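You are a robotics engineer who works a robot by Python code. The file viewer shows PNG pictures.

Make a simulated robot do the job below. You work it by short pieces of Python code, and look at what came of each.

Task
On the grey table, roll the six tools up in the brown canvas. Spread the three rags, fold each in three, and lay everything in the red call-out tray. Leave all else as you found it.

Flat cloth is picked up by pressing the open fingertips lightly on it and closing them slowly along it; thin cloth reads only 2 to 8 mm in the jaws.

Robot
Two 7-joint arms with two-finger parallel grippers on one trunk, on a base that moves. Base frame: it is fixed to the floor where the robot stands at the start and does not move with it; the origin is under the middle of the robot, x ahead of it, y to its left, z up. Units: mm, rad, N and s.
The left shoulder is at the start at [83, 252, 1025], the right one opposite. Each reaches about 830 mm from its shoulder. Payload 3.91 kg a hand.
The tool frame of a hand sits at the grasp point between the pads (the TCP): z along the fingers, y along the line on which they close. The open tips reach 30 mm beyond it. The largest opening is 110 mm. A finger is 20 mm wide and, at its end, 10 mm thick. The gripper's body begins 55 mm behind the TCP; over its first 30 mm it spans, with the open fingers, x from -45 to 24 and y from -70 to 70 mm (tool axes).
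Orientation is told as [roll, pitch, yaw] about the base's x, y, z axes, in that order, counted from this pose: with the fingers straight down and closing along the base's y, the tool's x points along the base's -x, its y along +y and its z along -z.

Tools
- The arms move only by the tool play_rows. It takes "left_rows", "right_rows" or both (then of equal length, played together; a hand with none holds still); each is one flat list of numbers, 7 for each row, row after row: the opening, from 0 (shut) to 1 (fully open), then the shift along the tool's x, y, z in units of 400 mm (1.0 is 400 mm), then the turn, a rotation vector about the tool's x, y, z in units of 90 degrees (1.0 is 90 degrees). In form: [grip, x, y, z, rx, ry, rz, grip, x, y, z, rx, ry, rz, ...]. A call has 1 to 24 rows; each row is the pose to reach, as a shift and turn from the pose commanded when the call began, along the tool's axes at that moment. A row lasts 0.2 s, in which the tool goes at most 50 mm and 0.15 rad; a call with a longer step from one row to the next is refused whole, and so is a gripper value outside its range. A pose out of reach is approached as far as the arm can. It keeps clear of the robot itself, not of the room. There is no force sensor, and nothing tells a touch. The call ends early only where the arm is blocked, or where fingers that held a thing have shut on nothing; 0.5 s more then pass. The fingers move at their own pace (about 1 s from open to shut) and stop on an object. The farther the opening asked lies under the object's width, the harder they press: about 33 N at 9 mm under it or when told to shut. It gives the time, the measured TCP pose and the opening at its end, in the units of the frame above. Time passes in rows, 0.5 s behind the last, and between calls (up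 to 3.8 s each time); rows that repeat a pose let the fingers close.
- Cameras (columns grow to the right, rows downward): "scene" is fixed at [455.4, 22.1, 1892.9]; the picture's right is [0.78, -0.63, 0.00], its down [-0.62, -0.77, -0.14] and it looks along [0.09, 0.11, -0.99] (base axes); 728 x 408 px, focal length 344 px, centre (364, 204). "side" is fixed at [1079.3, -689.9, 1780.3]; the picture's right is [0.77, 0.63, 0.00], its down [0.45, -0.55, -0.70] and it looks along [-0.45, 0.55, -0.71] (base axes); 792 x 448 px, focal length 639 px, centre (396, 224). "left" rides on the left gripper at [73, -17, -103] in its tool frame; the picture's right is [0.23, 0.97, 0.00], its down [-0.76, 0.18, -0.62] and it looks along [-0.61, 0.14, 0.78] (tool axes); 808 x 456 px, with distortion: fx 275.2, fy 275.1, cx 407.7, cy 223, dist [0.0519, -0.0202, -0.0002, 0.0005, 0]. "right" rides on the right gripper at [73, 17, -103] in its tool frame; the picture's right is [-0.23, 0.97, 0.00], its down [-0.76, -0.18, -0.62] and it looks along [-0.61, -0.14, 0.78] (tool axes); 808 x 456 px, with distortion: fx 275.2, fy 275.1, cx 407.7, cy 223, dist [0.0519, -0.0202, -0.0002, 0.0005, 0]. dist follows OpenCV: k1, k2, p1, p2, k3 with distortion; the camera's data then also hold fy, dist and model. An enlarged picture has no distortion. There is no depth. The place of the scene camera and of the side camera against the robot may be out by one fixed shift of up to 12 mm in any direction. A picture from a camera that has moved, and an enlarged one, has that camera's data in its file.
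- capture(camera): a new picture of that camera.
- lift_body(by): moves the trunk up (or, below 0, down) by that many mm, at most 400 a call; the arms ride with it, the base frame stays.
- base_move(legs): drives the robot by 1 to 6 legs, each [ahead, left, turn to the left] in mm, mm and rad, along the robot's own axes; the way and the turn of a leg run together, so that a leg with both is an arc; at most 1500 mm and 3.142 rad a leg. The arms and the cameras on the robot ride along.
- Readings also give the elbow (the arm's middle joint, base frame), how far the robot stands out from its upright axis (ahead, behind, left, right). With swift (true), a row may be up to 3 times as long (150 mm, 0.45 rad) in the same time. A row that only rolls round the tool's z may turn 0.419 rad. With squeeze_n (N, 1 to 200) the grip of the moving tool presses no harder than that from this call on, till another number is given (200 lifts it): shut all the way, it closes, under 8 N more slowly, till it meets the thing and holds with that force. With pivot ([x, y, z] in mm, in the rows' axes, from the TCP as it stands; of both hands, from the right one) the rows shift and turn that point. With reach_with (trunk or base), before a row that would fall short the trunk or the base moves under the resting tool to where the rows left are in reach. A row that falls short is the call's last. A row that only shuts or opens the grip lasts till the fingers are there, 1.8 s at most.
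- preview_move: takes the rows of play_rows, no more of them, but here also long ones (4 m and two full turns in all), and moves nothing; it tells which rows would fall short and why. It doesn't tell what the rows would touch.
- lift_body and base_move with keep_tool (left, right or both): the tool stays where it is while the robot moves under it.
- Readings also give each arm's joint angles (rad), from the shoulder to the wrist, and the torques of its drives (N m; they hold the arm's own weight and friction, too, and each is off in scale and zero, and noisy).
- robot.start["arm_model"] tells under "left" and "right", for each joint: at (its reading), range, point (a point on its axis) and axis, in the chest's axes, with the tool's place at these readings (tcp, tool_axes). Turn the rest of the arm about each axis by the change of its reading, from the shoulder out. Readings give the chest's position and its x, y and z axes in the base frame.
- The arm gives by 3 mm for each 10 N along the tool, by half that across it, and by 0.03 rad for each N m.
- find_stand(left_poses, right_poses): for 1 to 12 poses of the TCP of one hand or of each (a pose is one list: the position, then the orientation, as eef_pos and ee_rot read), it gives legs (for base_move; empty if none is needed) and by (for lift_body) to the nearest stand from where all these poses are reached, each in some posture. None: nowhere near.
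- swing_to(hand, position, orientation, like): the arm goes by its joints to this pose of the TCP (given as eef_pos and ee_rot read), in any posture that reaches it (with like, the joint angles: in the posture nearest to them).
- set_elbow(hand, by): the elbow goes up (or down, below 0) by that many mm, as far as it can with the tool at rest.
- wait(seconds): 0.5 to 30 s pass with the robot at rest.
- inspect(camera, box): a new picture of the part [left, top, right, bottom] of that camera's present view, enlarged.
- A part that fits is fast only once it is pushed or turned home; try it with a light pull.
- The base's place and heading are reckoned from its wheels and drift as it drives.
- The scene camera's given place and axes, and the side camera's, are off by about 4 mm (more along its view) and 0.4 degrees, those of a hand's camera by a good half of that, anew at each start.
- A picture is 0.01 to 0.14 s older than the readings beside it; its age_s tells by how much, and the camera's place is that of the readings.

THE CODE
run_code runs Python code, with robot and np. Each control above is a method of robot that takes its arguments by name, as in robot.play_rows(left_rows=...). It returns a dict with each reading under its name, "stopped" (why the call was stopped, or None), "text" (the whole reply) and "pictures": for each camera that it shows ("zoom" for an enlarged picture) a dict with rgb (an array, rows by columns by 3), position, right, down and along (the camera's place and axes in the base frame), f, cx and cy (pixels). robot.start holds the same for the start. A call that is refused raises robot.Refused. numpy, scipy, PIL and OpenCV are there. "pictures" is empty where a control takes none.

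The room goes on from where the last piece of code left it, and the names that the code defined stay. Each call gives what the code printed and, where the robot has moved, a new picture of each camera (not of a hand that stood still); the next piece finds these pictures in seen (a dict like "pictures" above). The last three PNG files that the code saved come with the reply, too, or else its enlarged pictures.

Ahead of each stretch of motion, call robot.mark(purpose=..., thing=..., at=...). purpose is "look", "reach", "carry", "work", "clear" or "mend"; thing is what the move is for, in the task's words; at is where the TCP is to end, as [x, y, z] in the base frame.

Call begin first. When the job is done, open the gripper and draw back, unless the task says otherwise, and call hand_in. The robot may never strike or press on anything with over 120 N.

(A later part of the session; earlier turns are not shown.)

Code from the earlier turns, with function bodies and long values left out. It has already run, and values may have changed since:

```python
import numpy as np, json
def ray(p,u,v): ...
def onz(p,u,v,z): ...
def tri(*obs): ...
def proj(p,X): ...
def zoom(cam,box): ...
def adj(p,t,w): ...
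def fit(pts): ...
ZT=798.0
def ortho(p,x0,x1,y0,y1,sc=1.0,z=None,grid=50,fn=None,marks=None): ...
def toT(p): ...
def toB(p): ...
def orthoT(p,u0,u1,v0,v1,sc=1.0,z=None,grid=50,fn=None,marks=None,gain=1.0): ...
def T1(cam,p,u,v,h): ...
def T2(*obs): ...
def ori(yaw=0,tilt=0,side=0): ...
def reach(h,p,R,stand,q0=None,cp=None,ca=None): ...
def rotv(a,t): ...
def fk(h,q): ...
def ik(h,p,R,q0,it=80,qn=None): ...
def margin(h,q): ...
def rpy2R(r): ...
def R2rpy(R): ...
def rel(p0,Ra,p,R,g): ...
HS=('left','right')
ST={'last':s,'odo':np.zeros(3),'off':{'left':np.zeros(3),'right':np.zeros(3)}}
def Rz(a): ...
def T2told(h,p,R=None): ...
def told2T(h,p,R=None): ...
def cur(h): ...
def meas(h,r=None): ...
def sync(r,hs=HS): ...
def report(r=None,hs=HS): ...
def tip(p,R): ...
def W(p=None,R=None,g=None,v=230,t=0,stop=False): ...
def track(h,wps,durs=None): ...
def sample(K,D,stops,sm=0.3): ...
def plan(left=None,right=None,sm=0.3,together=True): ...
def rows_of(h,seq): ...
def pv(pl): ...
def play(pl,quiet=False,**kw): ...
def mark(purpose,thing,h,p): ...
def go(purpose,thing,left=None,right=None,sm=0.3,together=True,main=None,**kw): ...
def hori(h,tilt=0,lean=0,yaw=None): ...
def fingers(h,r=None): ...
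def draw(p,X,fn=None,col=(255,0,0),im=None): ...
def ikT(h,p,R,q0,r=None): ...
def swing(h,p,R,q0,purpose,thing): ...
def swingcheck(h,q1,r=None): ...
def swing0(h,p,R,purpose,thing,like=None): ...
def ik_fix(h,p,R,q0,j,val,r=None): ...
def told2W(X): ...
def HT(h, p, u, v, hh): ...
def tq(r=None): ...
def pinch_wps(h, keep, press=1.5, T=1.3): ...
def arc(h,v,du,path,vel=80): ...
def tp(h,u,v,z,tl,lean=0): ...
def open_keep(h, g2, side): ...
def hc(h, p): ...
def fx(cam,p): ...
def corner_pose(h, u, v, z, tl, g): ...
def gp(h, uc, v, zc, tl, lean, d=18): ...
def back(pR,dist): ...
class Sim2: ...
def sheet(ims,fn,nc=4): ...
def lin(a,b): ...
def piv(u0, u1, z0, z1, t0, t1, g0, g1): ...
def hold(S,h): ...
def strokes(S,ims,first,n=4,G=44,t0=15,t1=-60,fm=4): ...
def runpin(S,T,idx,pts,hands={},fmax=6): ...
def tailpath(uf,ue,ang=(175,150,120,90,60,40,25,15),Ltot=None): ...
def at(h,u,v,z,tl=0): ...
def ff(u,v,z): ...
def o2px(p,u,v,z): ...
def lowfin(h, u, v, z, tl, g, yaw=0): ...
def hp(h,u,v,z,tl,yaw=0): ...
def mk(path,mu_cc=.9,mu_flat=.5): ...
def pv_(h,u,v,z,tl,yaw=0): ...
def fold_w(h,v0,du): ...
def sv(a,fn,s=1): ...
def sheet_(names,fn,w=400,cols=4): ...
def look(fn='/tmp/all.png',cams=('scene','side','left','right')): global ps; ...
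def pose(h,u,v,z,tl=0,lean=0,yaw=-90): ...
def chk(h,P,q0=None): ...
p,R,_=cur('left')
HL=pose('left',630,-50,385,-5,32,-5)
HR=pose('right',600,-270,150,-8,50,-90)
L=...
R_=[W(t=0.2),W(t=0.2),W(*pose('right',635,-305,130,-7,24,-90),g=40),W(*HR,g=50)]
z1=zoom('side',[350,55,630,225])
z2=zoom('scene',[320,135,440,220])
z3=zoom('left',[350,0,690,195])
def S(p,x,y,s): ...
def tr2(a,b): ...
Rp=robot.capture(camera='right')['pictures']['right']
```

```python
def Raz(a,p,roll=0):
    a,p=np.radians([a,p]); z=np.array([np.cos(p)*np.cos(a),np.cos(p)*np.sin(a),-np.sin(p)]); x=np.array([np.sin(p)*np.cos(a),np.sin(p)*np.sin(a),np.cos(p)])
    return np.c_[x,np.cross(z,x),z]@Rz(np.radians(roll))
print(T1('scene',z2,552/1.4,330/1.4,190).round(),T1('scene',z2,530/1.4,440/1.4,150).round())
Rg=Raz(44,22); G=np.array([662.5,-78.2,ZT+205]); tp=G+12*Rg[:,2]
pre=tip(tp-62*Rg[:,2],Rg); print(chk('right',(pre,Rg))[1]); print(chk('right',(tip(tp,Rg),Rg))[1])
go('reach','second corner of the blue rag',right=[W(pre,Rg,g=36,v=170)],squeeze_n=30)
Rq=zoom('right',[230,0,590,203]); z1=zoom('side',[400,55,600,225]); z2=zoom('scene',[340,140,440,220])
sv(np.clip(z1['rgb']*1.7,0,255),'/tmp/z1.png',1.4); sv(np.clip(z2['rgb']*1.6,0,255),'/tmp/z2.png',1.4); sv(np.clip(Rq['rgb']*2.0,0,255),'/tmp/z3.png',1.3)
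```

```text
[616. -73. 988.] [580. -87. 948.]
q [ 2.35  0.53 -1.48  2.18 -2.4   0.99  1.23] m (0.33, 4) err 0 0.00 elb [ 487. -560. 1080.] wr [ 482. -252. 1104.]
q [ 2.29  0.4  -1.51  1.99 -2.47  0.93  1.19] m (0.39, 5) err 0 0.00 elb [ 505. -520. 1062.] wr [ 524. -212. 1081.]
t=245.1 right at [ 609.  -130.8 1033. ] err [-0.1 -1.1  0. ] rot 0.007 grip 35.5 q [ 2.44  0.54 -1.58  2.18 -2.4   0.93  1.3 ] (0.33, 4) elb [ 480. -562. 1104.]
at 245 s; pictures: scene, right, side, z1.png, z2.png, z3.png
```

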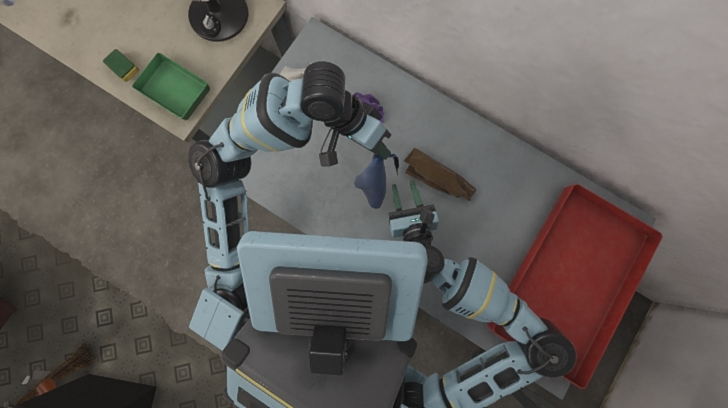

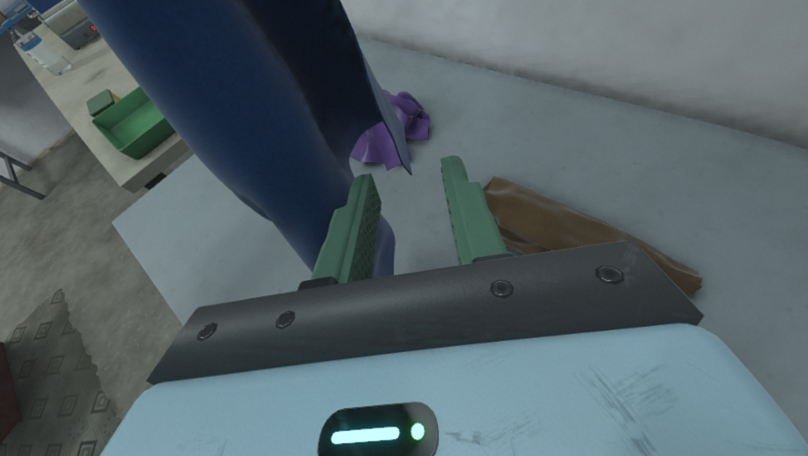

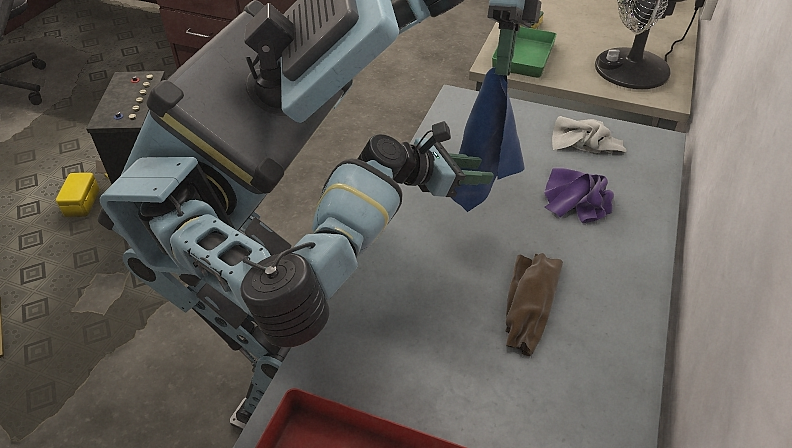

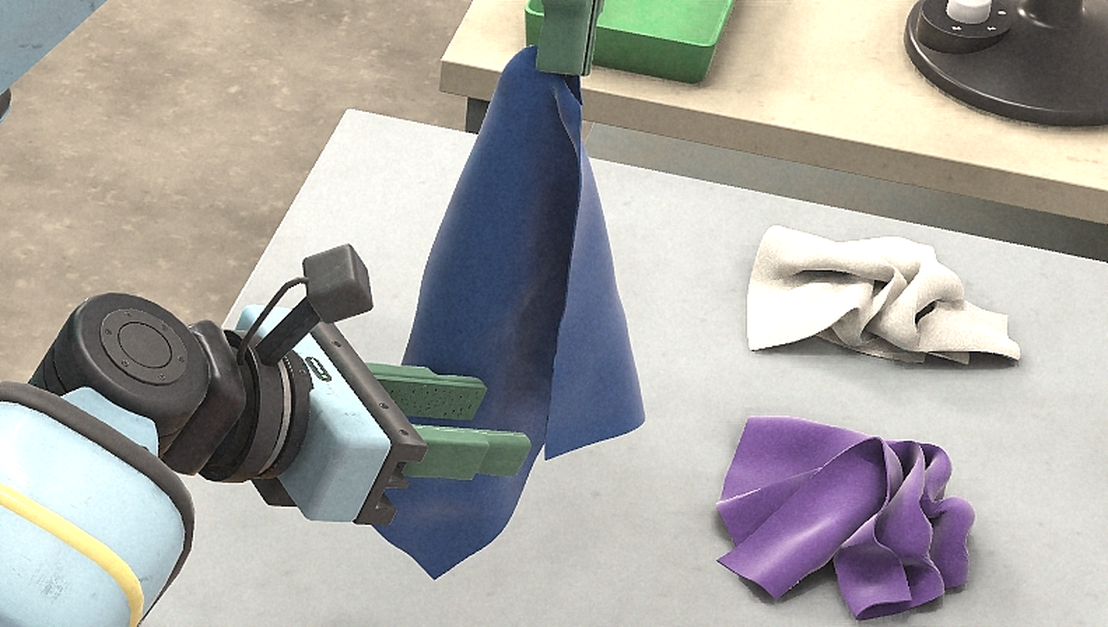

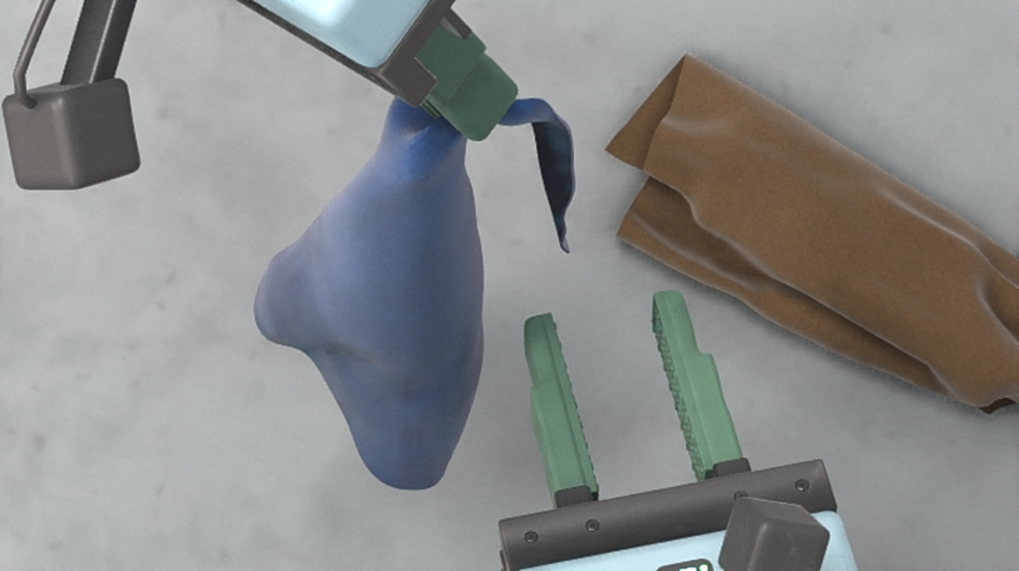

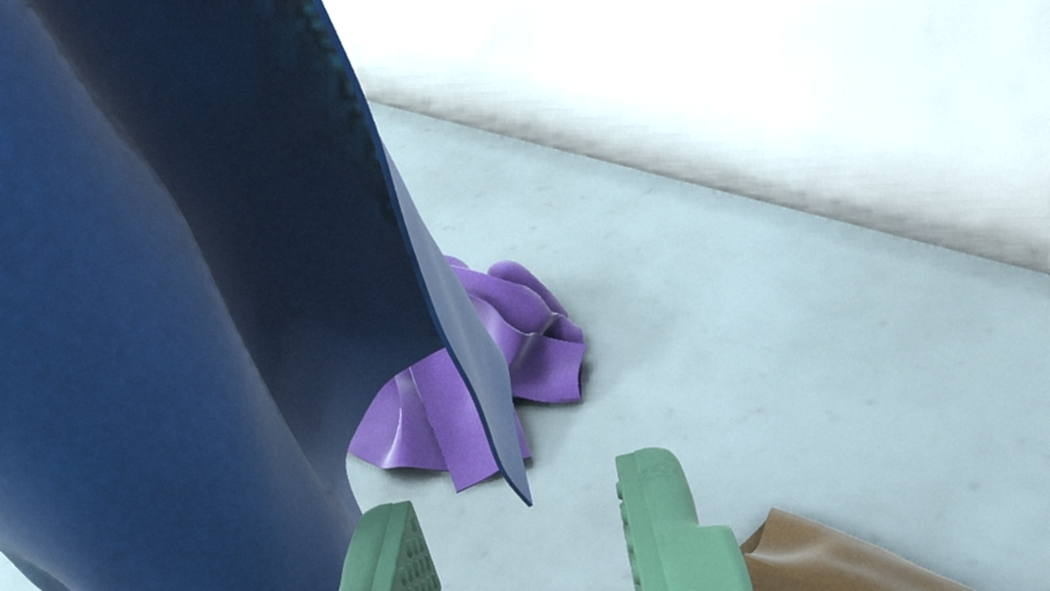

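```python
X,e=T2(('side',z1,546/1.4,460/1.4),('scene',z2,567/1.4,252/1.4)); print(X-[0,0,ZT],e)
# fingertips as the fixed cameras see them
for nm,a,b in [('R finger',(530,436),(668,293)),('L finger',(486,381),(540,315))]:
    Y,e2=T2(('side',z1,a[0]/1.4,a[1]/1.4),('scene',z2,b[0]/1.4,b[1]/1.4)); p,R=meas('right'); print(nm,(R.T@(Y-p)).round(1),np.round(e2,1))
p,R=meas('right'); print('C in tool',(R.T@(X-p)).round(1))
# ray of the hand camera
c=fx('right',Rq); d=np.array(c['along'])+np.array(c['right'])*(530/1.3-c['cx'])/c['f']+np.array(c['down'])*(505/1.3-c['cy'])/c['f']
o=told2T('right',c['position']); d=told2T('right',np.array(c['position'])+d)-o
o=R.T@(o-p); d=R.T@d
for zz in (70,75,80): print((o+d*(zz-o[2])/d[2]).round(1))
```

```text
[653.5  -86.62 189.47] [0.2, 0.2]
R finger [12.9 24.9 29.4] [0.7 0.7]
L finger [ 12.5 -21.2  31.4] [0.6 0.6]
C in tool [-18.7  -0.4  75.2]
[-22.8   7.1  70. ]
[-25.5   6.6  75. ]
[-28.2   6.   80. ]
at 245 s; pictures: none, as the robot has not moved
```

```python
p,R,_=cur('right'); q=p+R@np.array([-2,1,62])
go('reach','second corner of the blue rag',right=[W(q,g=34,v=110),W(q,g=0,t=0.7,stop=True)],squeeze_n=30)
Rq=zoom('right',[230,0,590,203]); z1=zoom('side',[400,55,600,225])
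sv(np.clip(z1['rgb']*1.7,0,255),'/tmp/z1.png',1.2); sv(np.clip(Rq['rgb']*2.0,0,255),'/tmp/z3.png',1.2)
```

```text
t=247.1 right at [ 650.4  -91.9 1008.3] err [-0.3 -0.9  0.4] rot 0.008 grip 1.9 q [ 2.37  0.41 -1.6   2.   -2.49  0.87  1.28] (0.38, 5) elb [ 501. -522. 1083.]
at 247 s; pictures: scene, right, side, z1.png, z3.png
```

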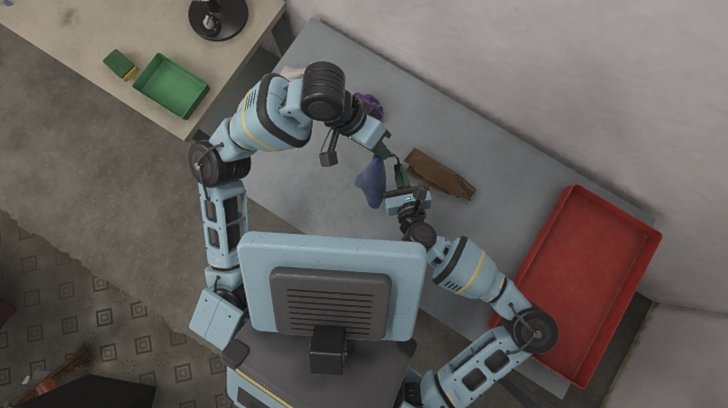

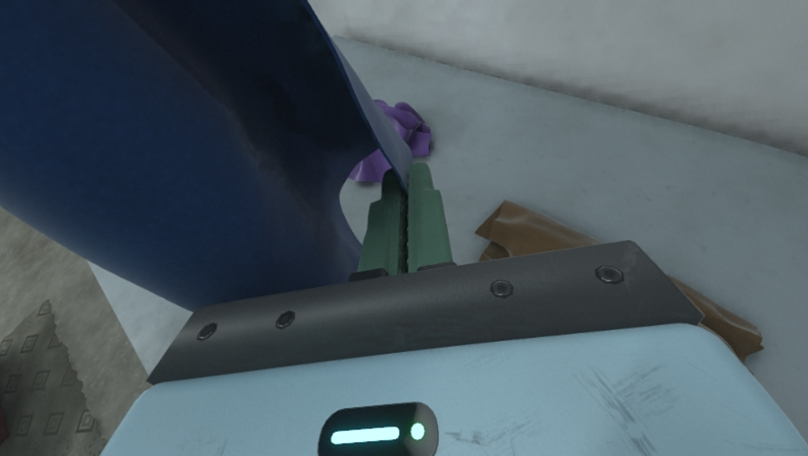

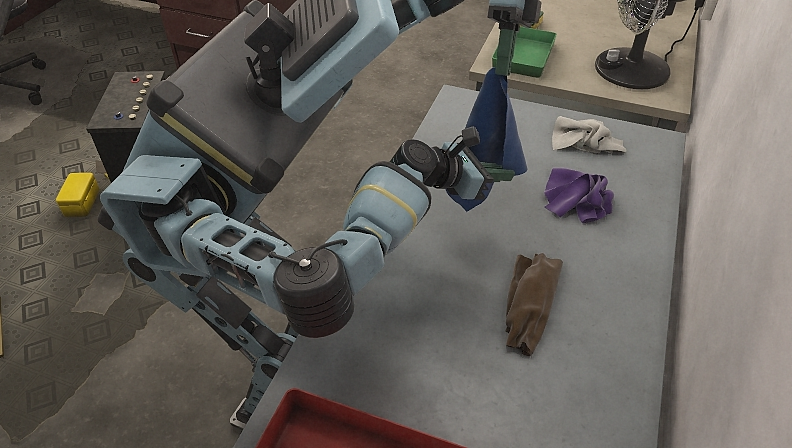

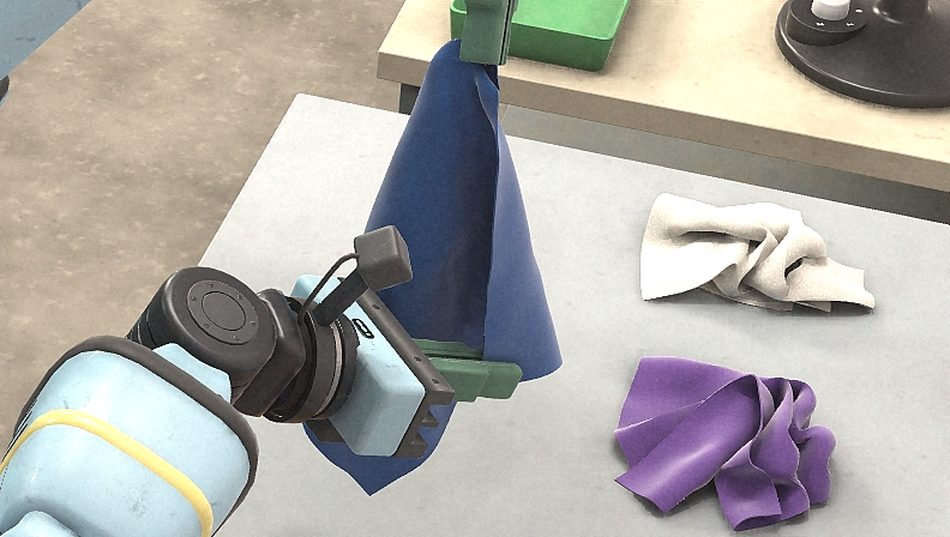

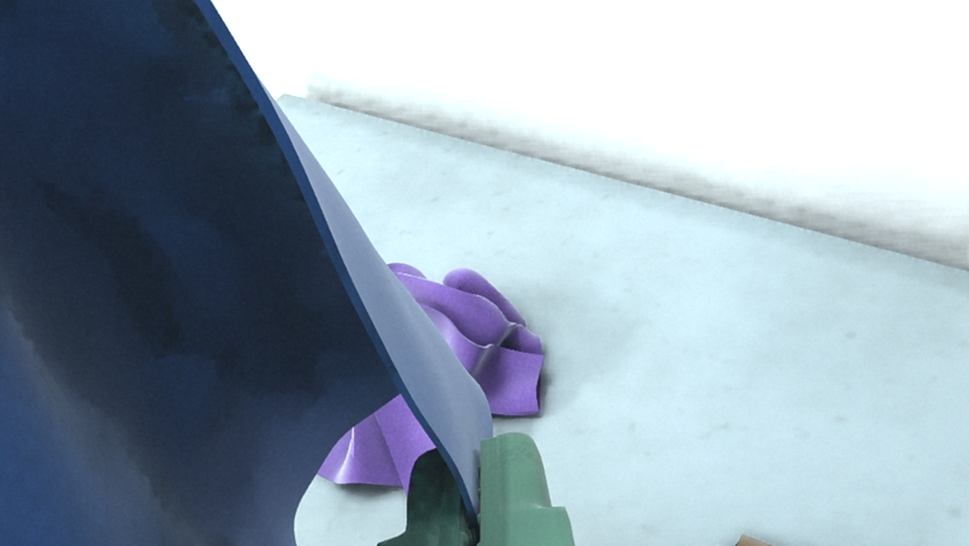

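```python
def gp(h,u,v,z,tl=0,lean=0,yaw=-90,d=18):   # pose by the gripped point, d mm from the TCP along the fingers
    R=hori(h,tl,lean,yaw); return np.array([u,v,ZT+z])-d*R[:,2],R
pl_t=cur('left')[0]+27*cur('left')[1][:,2]; pr_t=cur('right')[0]+18*cur('right')[1][:,2]; print(pl_t,pr_t,np.linalg.norm(pl_t-pr_t))
def trial(L,R_):
    pl=plan(L,R_); print(len(pl['left']),pv(pl))
    for h in HS:
        q=np.array(ST['last'][h+'_joint angles']); w=(9,0)
        for a in pl[h]:
            q,s=chk(h,(a[0],a[1]),q); w=min(w,margin(h,q))
        print(h,'worst margin',w,s)
for u0,ll,tl,lr in [(425,35,10,10),(425,45,0,20),(440,30,15,0)]:
    L=[W(*gp('left',540,-130,335,0,35,0,27)),W(*gp('left',u0,-190,268,tl,ll,0,27))]
    R_=[W(*gp('right',560,-275,245,-20,35,-90)),W(*gp('right',u0,-373,265,tl,lr,-90))]
    trial(L,R_)
```

```text
[ 629.78  -48.41 1185.53] [ 662.66  -79.44 1001.15] 189.84994256566307
13 every row is in reach
left worst margin (0.28, 6) q [ 2.31  0.4  -0.99  2.05  2.04 -1.42  1.85] m (0.46, 4) err 0 0.00 elb [ 488.  200. 1088.] wr [ 456.  -66. 1241.]
right worst margin (0.16, 6) q [ 2.6   0.94 -1.21  2.13 -0.73  1.85 -0.1 ] m (0.16, 6) err 0 0.00 elb [ 385. -672. 1122.] wr [ 461. -409. 1265.]
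12 every row is in reach
left worst margin (0.27, 6) q [ 2.25  0.49 -0.94  2.23  1.85 -1.28  1.86] m (0.29, 4) err 0 0.00 elb [ 481.  227. 1069.] wr [ 425.  -37. 1219.]
right worst margin (0.28, 4) q [ 2.48  1.06 -1.02  2.24 -0.82  1.72 -0.14] m (0.28, 4) err 0 0.00 elb [ 361. -698. 1095.] wr [ 425. -444. 1258.]
15 every row is in reach
left worst margin (0.27, 6) q [ 2.34  0.36 -1.04  1.92  2.12 -1.5   1.79] m (0.51, 6) err 0 0.00 elb [ 491.  187. 1095.] wr [ 489.  -82. 1248.]
right worst margin (0.06, 6) q [ 2.7   0.83 -1.4   2.02 -0.71  1.94 -0.15] m (0.06, 6) err 0 0.00 elb [ 401. -645. 1151.] wr [ 494. -373. 1264.]
at 247 s; pictures: scene, side
```

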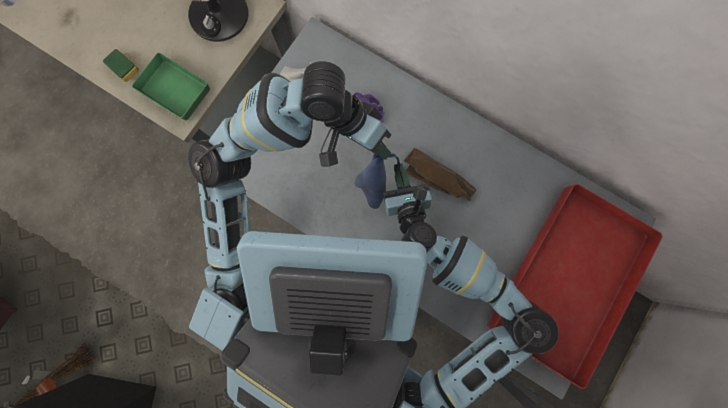

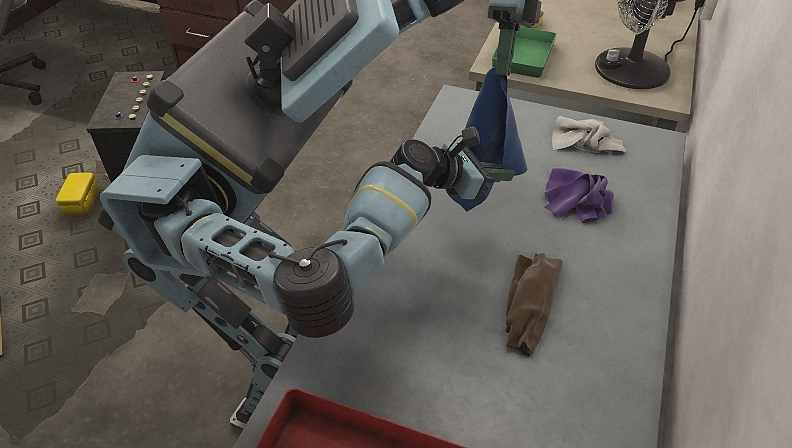

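```python
h1=zoom('side',[200,0,440,136]); h2=zoom('scene',[210,215,450,350])
sv(np.vstack([h1['rgb'][:408,:728],h2['rgb']]),'/tmp/z1.png',1.5)
for nm,a in [('a',(305,122)),('b',(283,112)),('c',(399,35)),('d',(392,0))]:
    print(nm,[T1('side',seen['side'],*a,h)[:2].round() for h in (450,500,550,600,650,700)])
for nm,a in [('FR',(427,245)),('FL',(239,234)),('BR',(415,342)),('BL',(250,333))]:
    print(nm,[T1('scene',seen['scene'],*a,h)[:2].round() for h in (450,500,550,600,650,700)])
```

```text
a [array([ 419., -362.]), array([ 455., -423.]), array([ 490., -483.]), array([ 526., -543.]), array([ 561., -603.]), array([ 597., -663.])]
b [array([ 379., -352.]), array([ 419., -413.]), array([ 458., -474.]), array([ 497., -535.]), array([ 536., -597.]), array([ 576., -658.])]
c [array([458., -90.]), array([ 489., -176.]), array([ 521., -262.]), array([ 553., -348.]), array([ 585., -434.]), array([ 617., -520.])]
d [array([402.,  23.]), array([439., -73.]), array([ 476., -170.]), array([ 513., -267.]), array([ 550., -364.]), array([ 588., -460.])]
FR [array([ 506., -211.]), array([ 500., -204.]), array([ 494., -197.]), array([ 489., -190.]), array([ 483., -183.]), array([ 477., -176.])]
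FL [array([336.,  95.]), array([344.,  78.]), array([351.,  61.]), array([359.,  44.]), array([366.,  27.]), array([374.,  10.])]
BR [array([ 347., -281.]), array([ 354., -269.]), array([ 360., -256.]), array([ 367., -244.]), array([ 374., -231.]), array([ 380., -219.])]
BL [array([202., -24.]), array([220., -32.]), array([238., -39.]), array([256., -47.]), array([274., -55.]), array([292., -62.])]
at 247 s; pictures: z1.png
```

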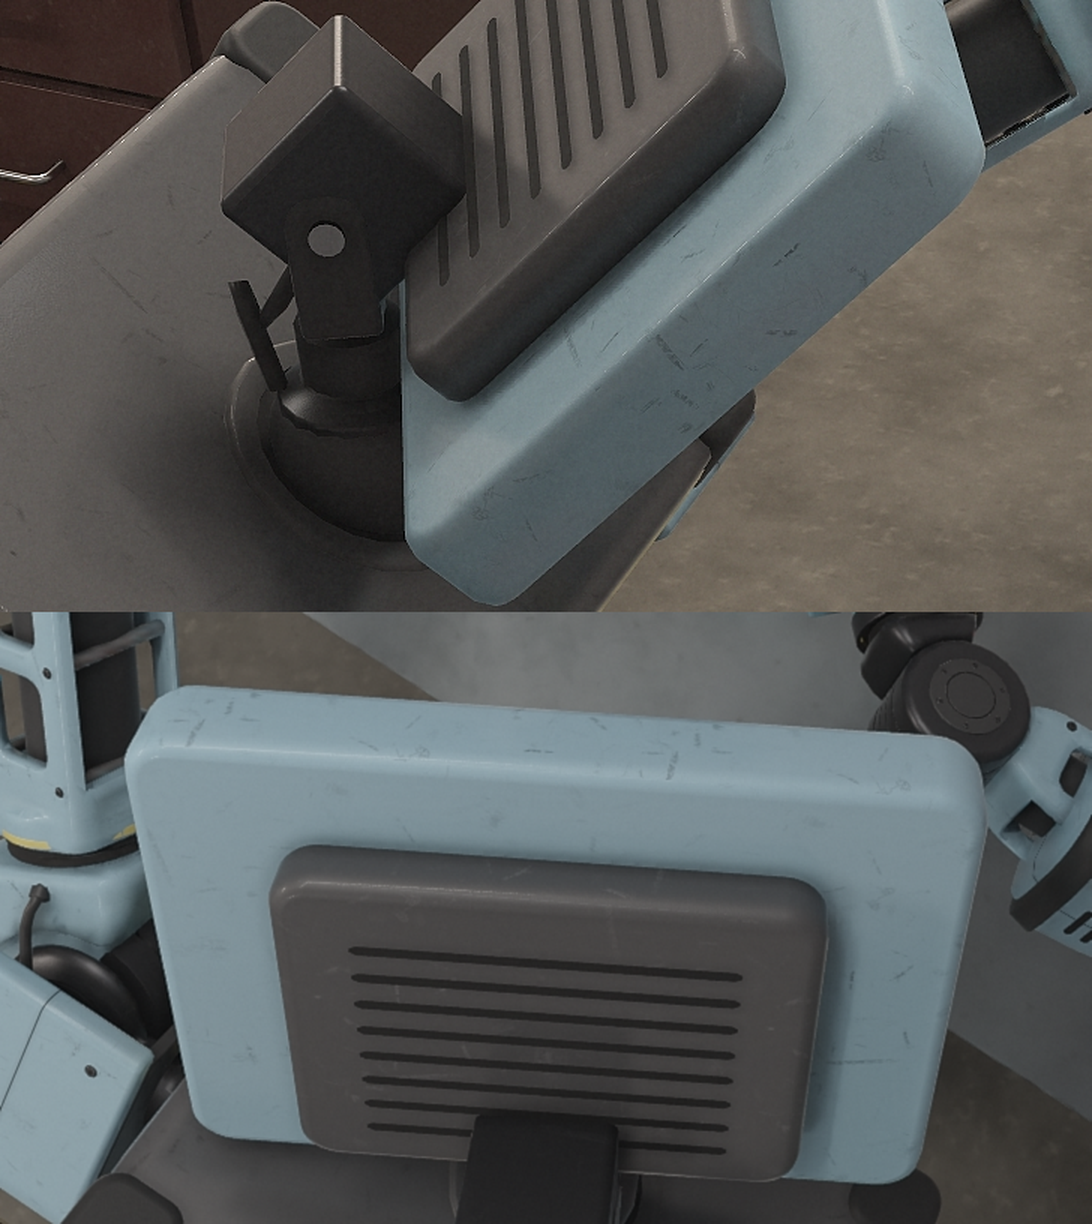

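```python
STAND=np.array([97.,-163.])
HEADREL=np.array([[497,-200,1313],[346,73,1313],[355,-290,1190],[204,-17,1190]],float)-[97,-163,0]
def headdist(P):
    H=HEADREL+[STAND[0],STAND[1],0]; a,b=np.meshgrid(np.linspace(0,1,15),np.linspace(0,1,10)); a=a.ravel()[:,None]; b=b.ravel()[:,None]
    X=H[0]+(H[1]-H[0])*a+(H[2]-H[0])*b
    return np.linalg.norm(X-P,axis=1).min()-20
def clear(h,p,R,el):
    wr=p-190*R[:,2]; sg=-1 if h=='left' else 1
    pts=[(p+R@[73,17*sg,-103],25),(p+R@[0,55,-75],30),(p+R@[0,-55,-75],30),(p-130*R[:,2],45),(wr,62),(wr*0.7+el*0.3,70),(wr*0.4+el*0.6,65),(el,62)]
    d=[headdist(x)-r for x,r in pts]; return round(min(d)),int(np.argmin(d))
def trial(L,R_,prev=True):
    pl=plan(L,R_); print(len(next(iter(pl.values()))),pv(pl) if prev else '')
    r=ST['last']; cp=np.array(r['chest position']); ca=np.array(r['chest axes']).T
    for h in pl:
        q=np.array(r[h+'_joint angles']); w=(9,0); c=(999,0); em=0
        for a in pl[h]:
            p,Q=T2told(h,a[0],a[1]); q,ep,er,pts=ik(h,ca.T@(p-cp),ca.T@Q,q); w=min(w,margin(h,q)); em=max(em,ep)
            c=min(c,clear(h,a[0],a[1],told2T(h,ca@pts[3]+cp)))
        print(h,'margin',w,'head',c,'err %.0f'%em,'q',q.round(2))
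    return pl
def span(pl,dl=27,dr=18): return np.array([np.linalg.norm(a[0]+dl*a[1][:,2]-b[0]-dr*b[1][:,2]) for a,b in zip(pl['left'],pl['right'])]).round()
L1=[W(*gp('left',590,-110,335,0,50,0,27)),W(*gp('left',520,-175,290,5,60,0,27)),W(*gp('left',440,-200,268,10,62,0,27))]
R1_=[W(*gp('right',610,-255,235,-28,38,-100)),W(*gp('right',530,-352,262,-8,22,-93)),W(*gp('right',440,-385,266,10,15,-90))]
pl=trial(L1,R1_); print(span(pl))
```

```text
13 every row is in reach
left margin (0.25, 4) head (54, 0) err 0 q [ 1.99  0.54 -0.85  2.26  1.79 -1.06  1.84]
right margin (0.18, 6) head (76, 0) err 0 q [ 2.56  1.01 -1.2   2.09 -0.74  1.83 -0.19]
[186. 178. 171. 168. 168. 172. 175. 174. 175. 179. 182. 184. 185.]
at 247 s; pictures: scene, side
```

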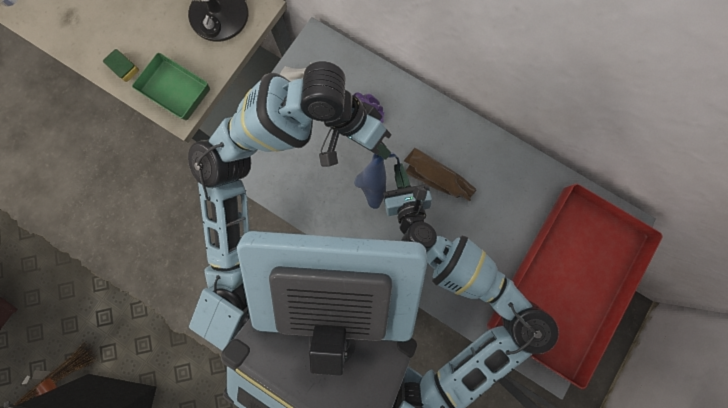

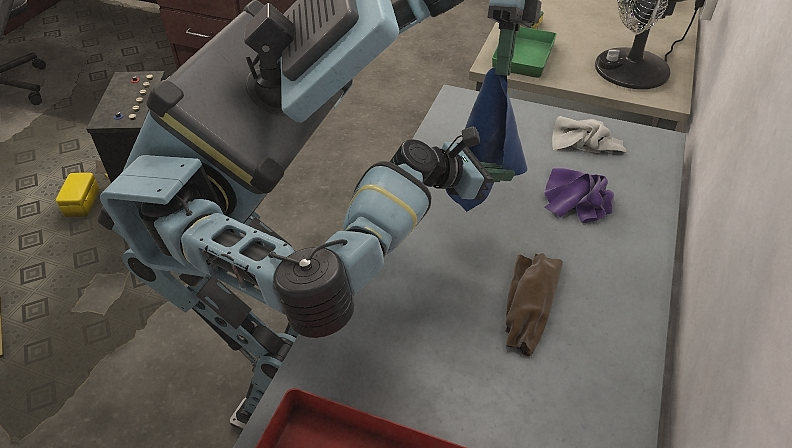

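```python
go('work','blue rag, spread',L1,R1_,squeeze_n=30)
z1=zoom('side',[270,120,530,400]); sv(np.clip(z1['rgb']*1.5,0,255),'/tmp/z1.png',1.3)
```

```text
t=250.3 left at [ 442.6 -176.  1080.1] err [0.4 0.1 1.6] rot 0.010 grip 2.9 q [ 2.48  0.74 -1.4   2.26  2.14 -0.62  1.61] (0.25, 4) elb [ 428.  295. 1113.]
t=250.3 right at [ 443.9 -391.6 1081. ] err [ 0.8 -1.9 -0.1] rot 0.006 grip 1.9 q [ 2.7   1.04 -1.37  2.09 -0.72  1.77 -0.26] (0.23, 6) elb [ 356. -692. 1125.]
at 250 s; pictures: scene, right, left, side, z1.png
```

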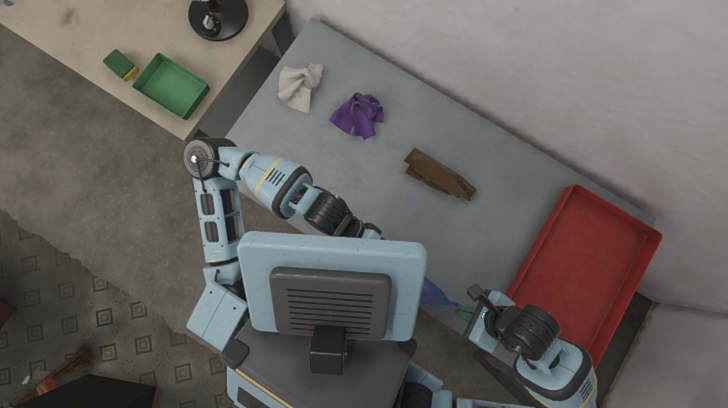

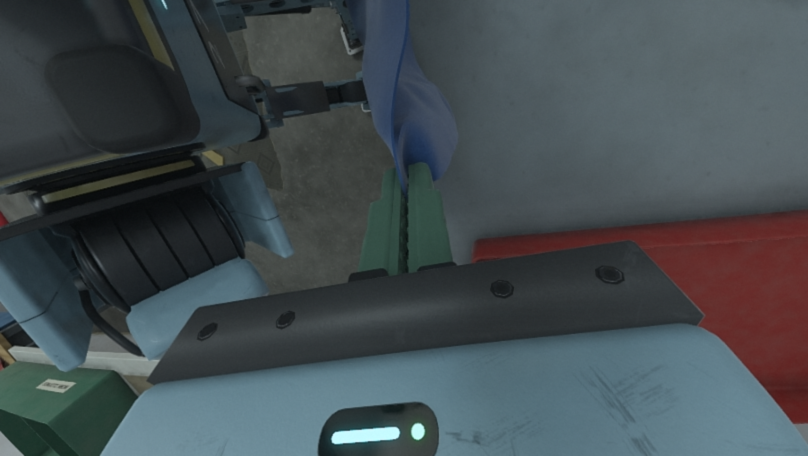

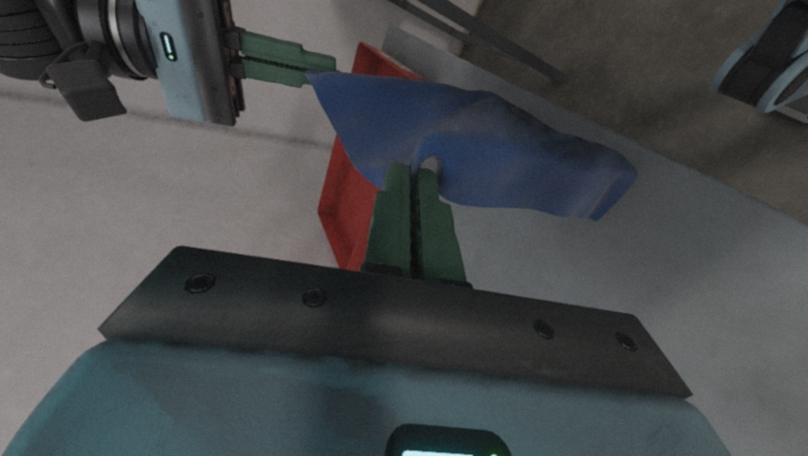

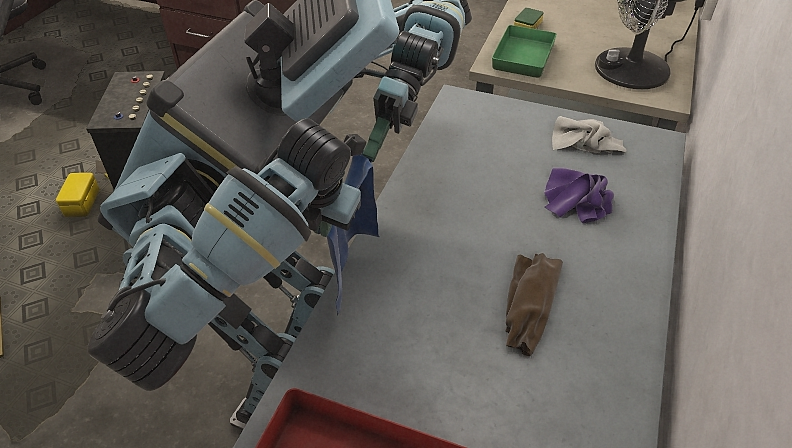

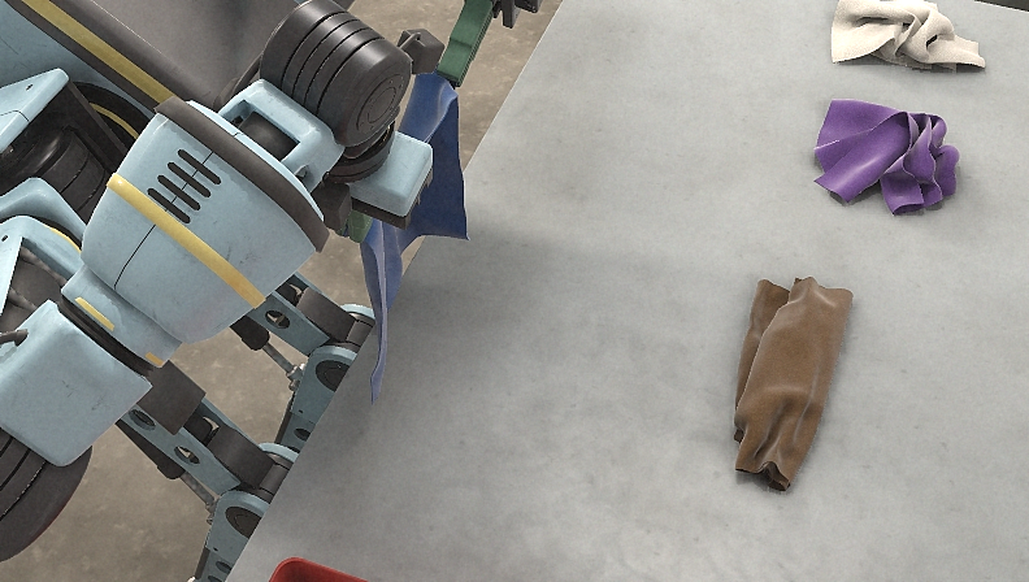

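```python
z1=zoom('side',[270,120,530,330]); Lq=zoom('left',[290,30,660,240]); Rq=zoom('right',[290,0,640,200])
sv(np.clip(z1['rgb']*1.6,0,255),'/tmp/z1.png',1.5); sv(np.vstack([np.clip(Lq['rgb']*1.9,0,255),np.clip(Rq['rgb']*1.9,0,255)]),'/tmp/z2.png',1.2)
print(tr2(('side',seen['side'],379,237),('left',seen['left'],597,220)))
print([T1('side',seen['side'],338,314,h).round() for h in (0,20,40,60)])
```

```text
(array([ 449., -181.,   53.]), array([0.2, 0.2]))
[array([ 431., -350.,  798.]), array([ 438., -363.,  818.]), array([ 445., -376.,  838.]), array([ 453., -390.,  858.])]
at 254 s; pictures: z1.png, z2.png
```

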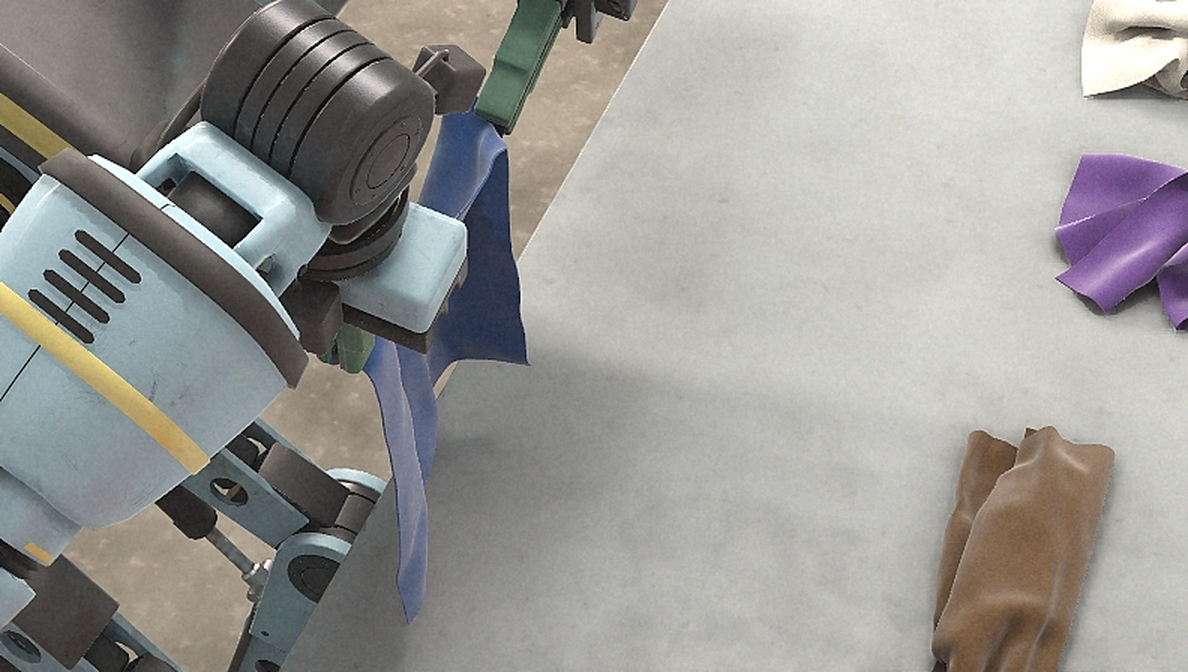

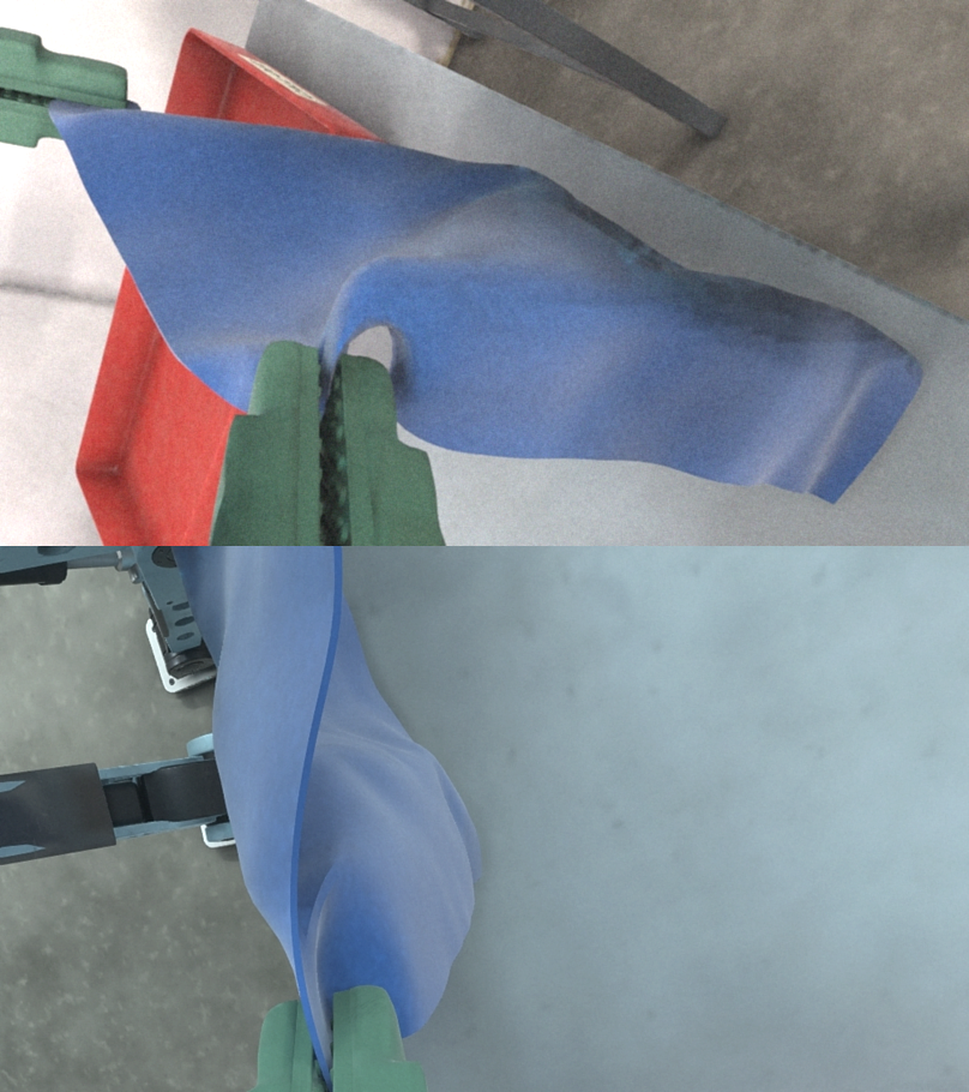

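```python
L=[W(*gp('left',438,-198,226,10,42,0,27),v=150),W(*gp('left',520,-197,160,8,22,0,27),v=150),W(*gp('left',612,-196,78,3,6,0,27),v=150),W(*gp('left',668,-196,26,0,0,0,27),v=130),W(*gp('left',689,-196,6,0,0,0,27),v=80)]
R_=[W(*gp('right',438,-386,228,14,8,-90),v=150),W(*gp('right',516,-386,164,18,0,-90),v=150),W(*gp('right',603,-386,86,20,0,-90),v=150),W(*gp('right',655,-386,38,20,0,-90),v=130),W(*gp('right',674,-386,20,20,0,-90),v=80)]
pl=trial(L,R_,False); print(span(pl))
go('work','blue rag, spread',L,R_,squeeze_n=30)
```

```text
17 
left margin (0.26, 4) head (53, 4) err 0 q [ 2.21 -0.02 -1.67  1.05  1.65 -1.51  1.05]
right margin (0.17, 6) head (78, 0) err 0 q [ 2.33  0.51 -1.89  1.23 -1.14  1.67 -0.89]
[185. 186. 187. 188. 188. 189. 189. 189. 190. 190. 190. 190. 191. 191. 191. 191. 191.]
t=259.5 left at [ 688.7 -196.5  832.4] err [-0.3 -0.5  1.4] rot 0.008 grip 2.7 q [ 2.35 -0.05 -1.91  1.05  1.9  -1.36  1.03] (0.35, 2) elb [ 507.   48. 1075.]
t=259.5 right at [ 679.9 -386.6  834.1] err [-0.2 -0.6 -0.8] rot 0.004 grip 1.9 q [ 2.22  0.53 -1.7   1.23 -1.26  1.76 -0.86] (0.25, 6) elb [ 492. -562. 1035.]
at 260 s; pictures: scene, right, left, side
```

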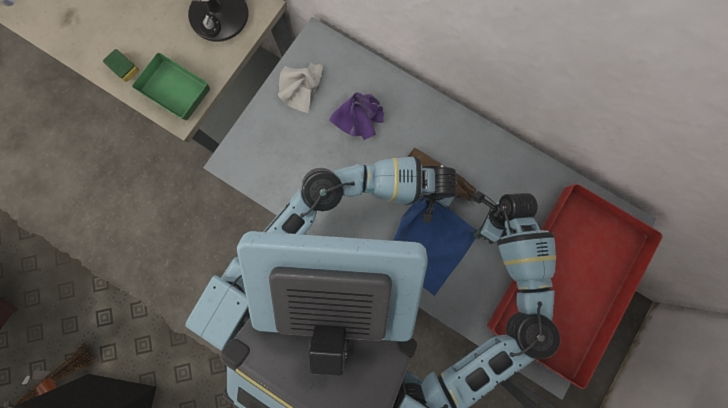

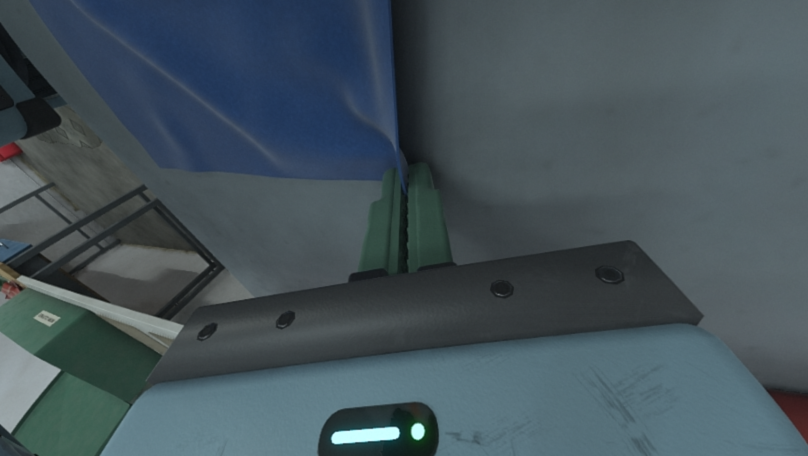

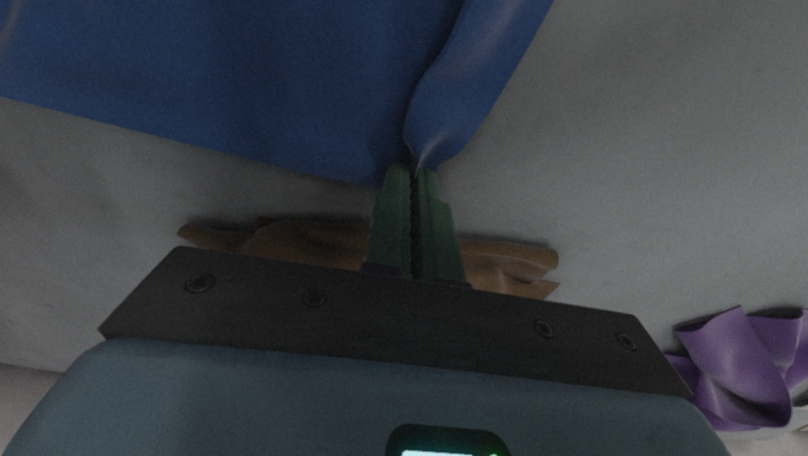

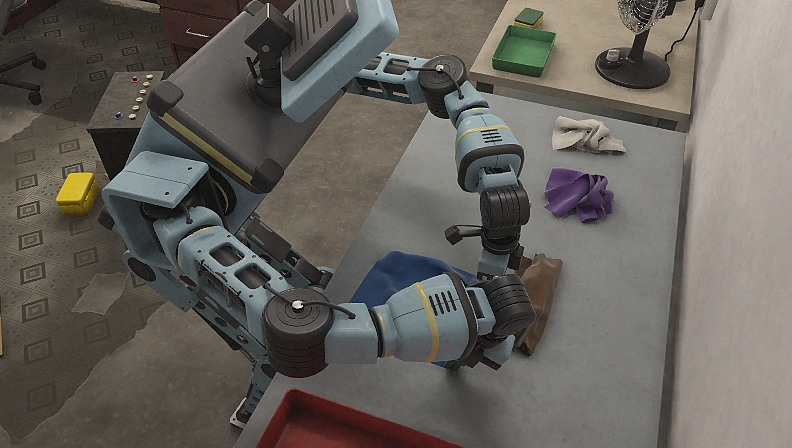

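```python
z1=zoom('side',[345,225,505,315]); z2=zoom('scene',[370,185,500,300])
sv(np.clip(z1['rgb']*1.7,0,255),'/tmp/z1.png',1.3)
sv(np.hstack([orthoT(fx('scene',z2),400,740,-440,-100,2.2,z=ZT+2,grid=20,gain=1.7),orthoT(fx('side',z1),400,740,-440,-100,2.2,z=ZT+2,grid=20,gain=1.7)]),'/tmp/o.png')
Lq=zoom('left',[280,0,640,203]); sv(np.clip(Lq['rgb']*2.2,0,255),'/tmp/z2.png',1.2)
```

```text
at 260 s; pictures: z1.png, o.png, z2.png
```

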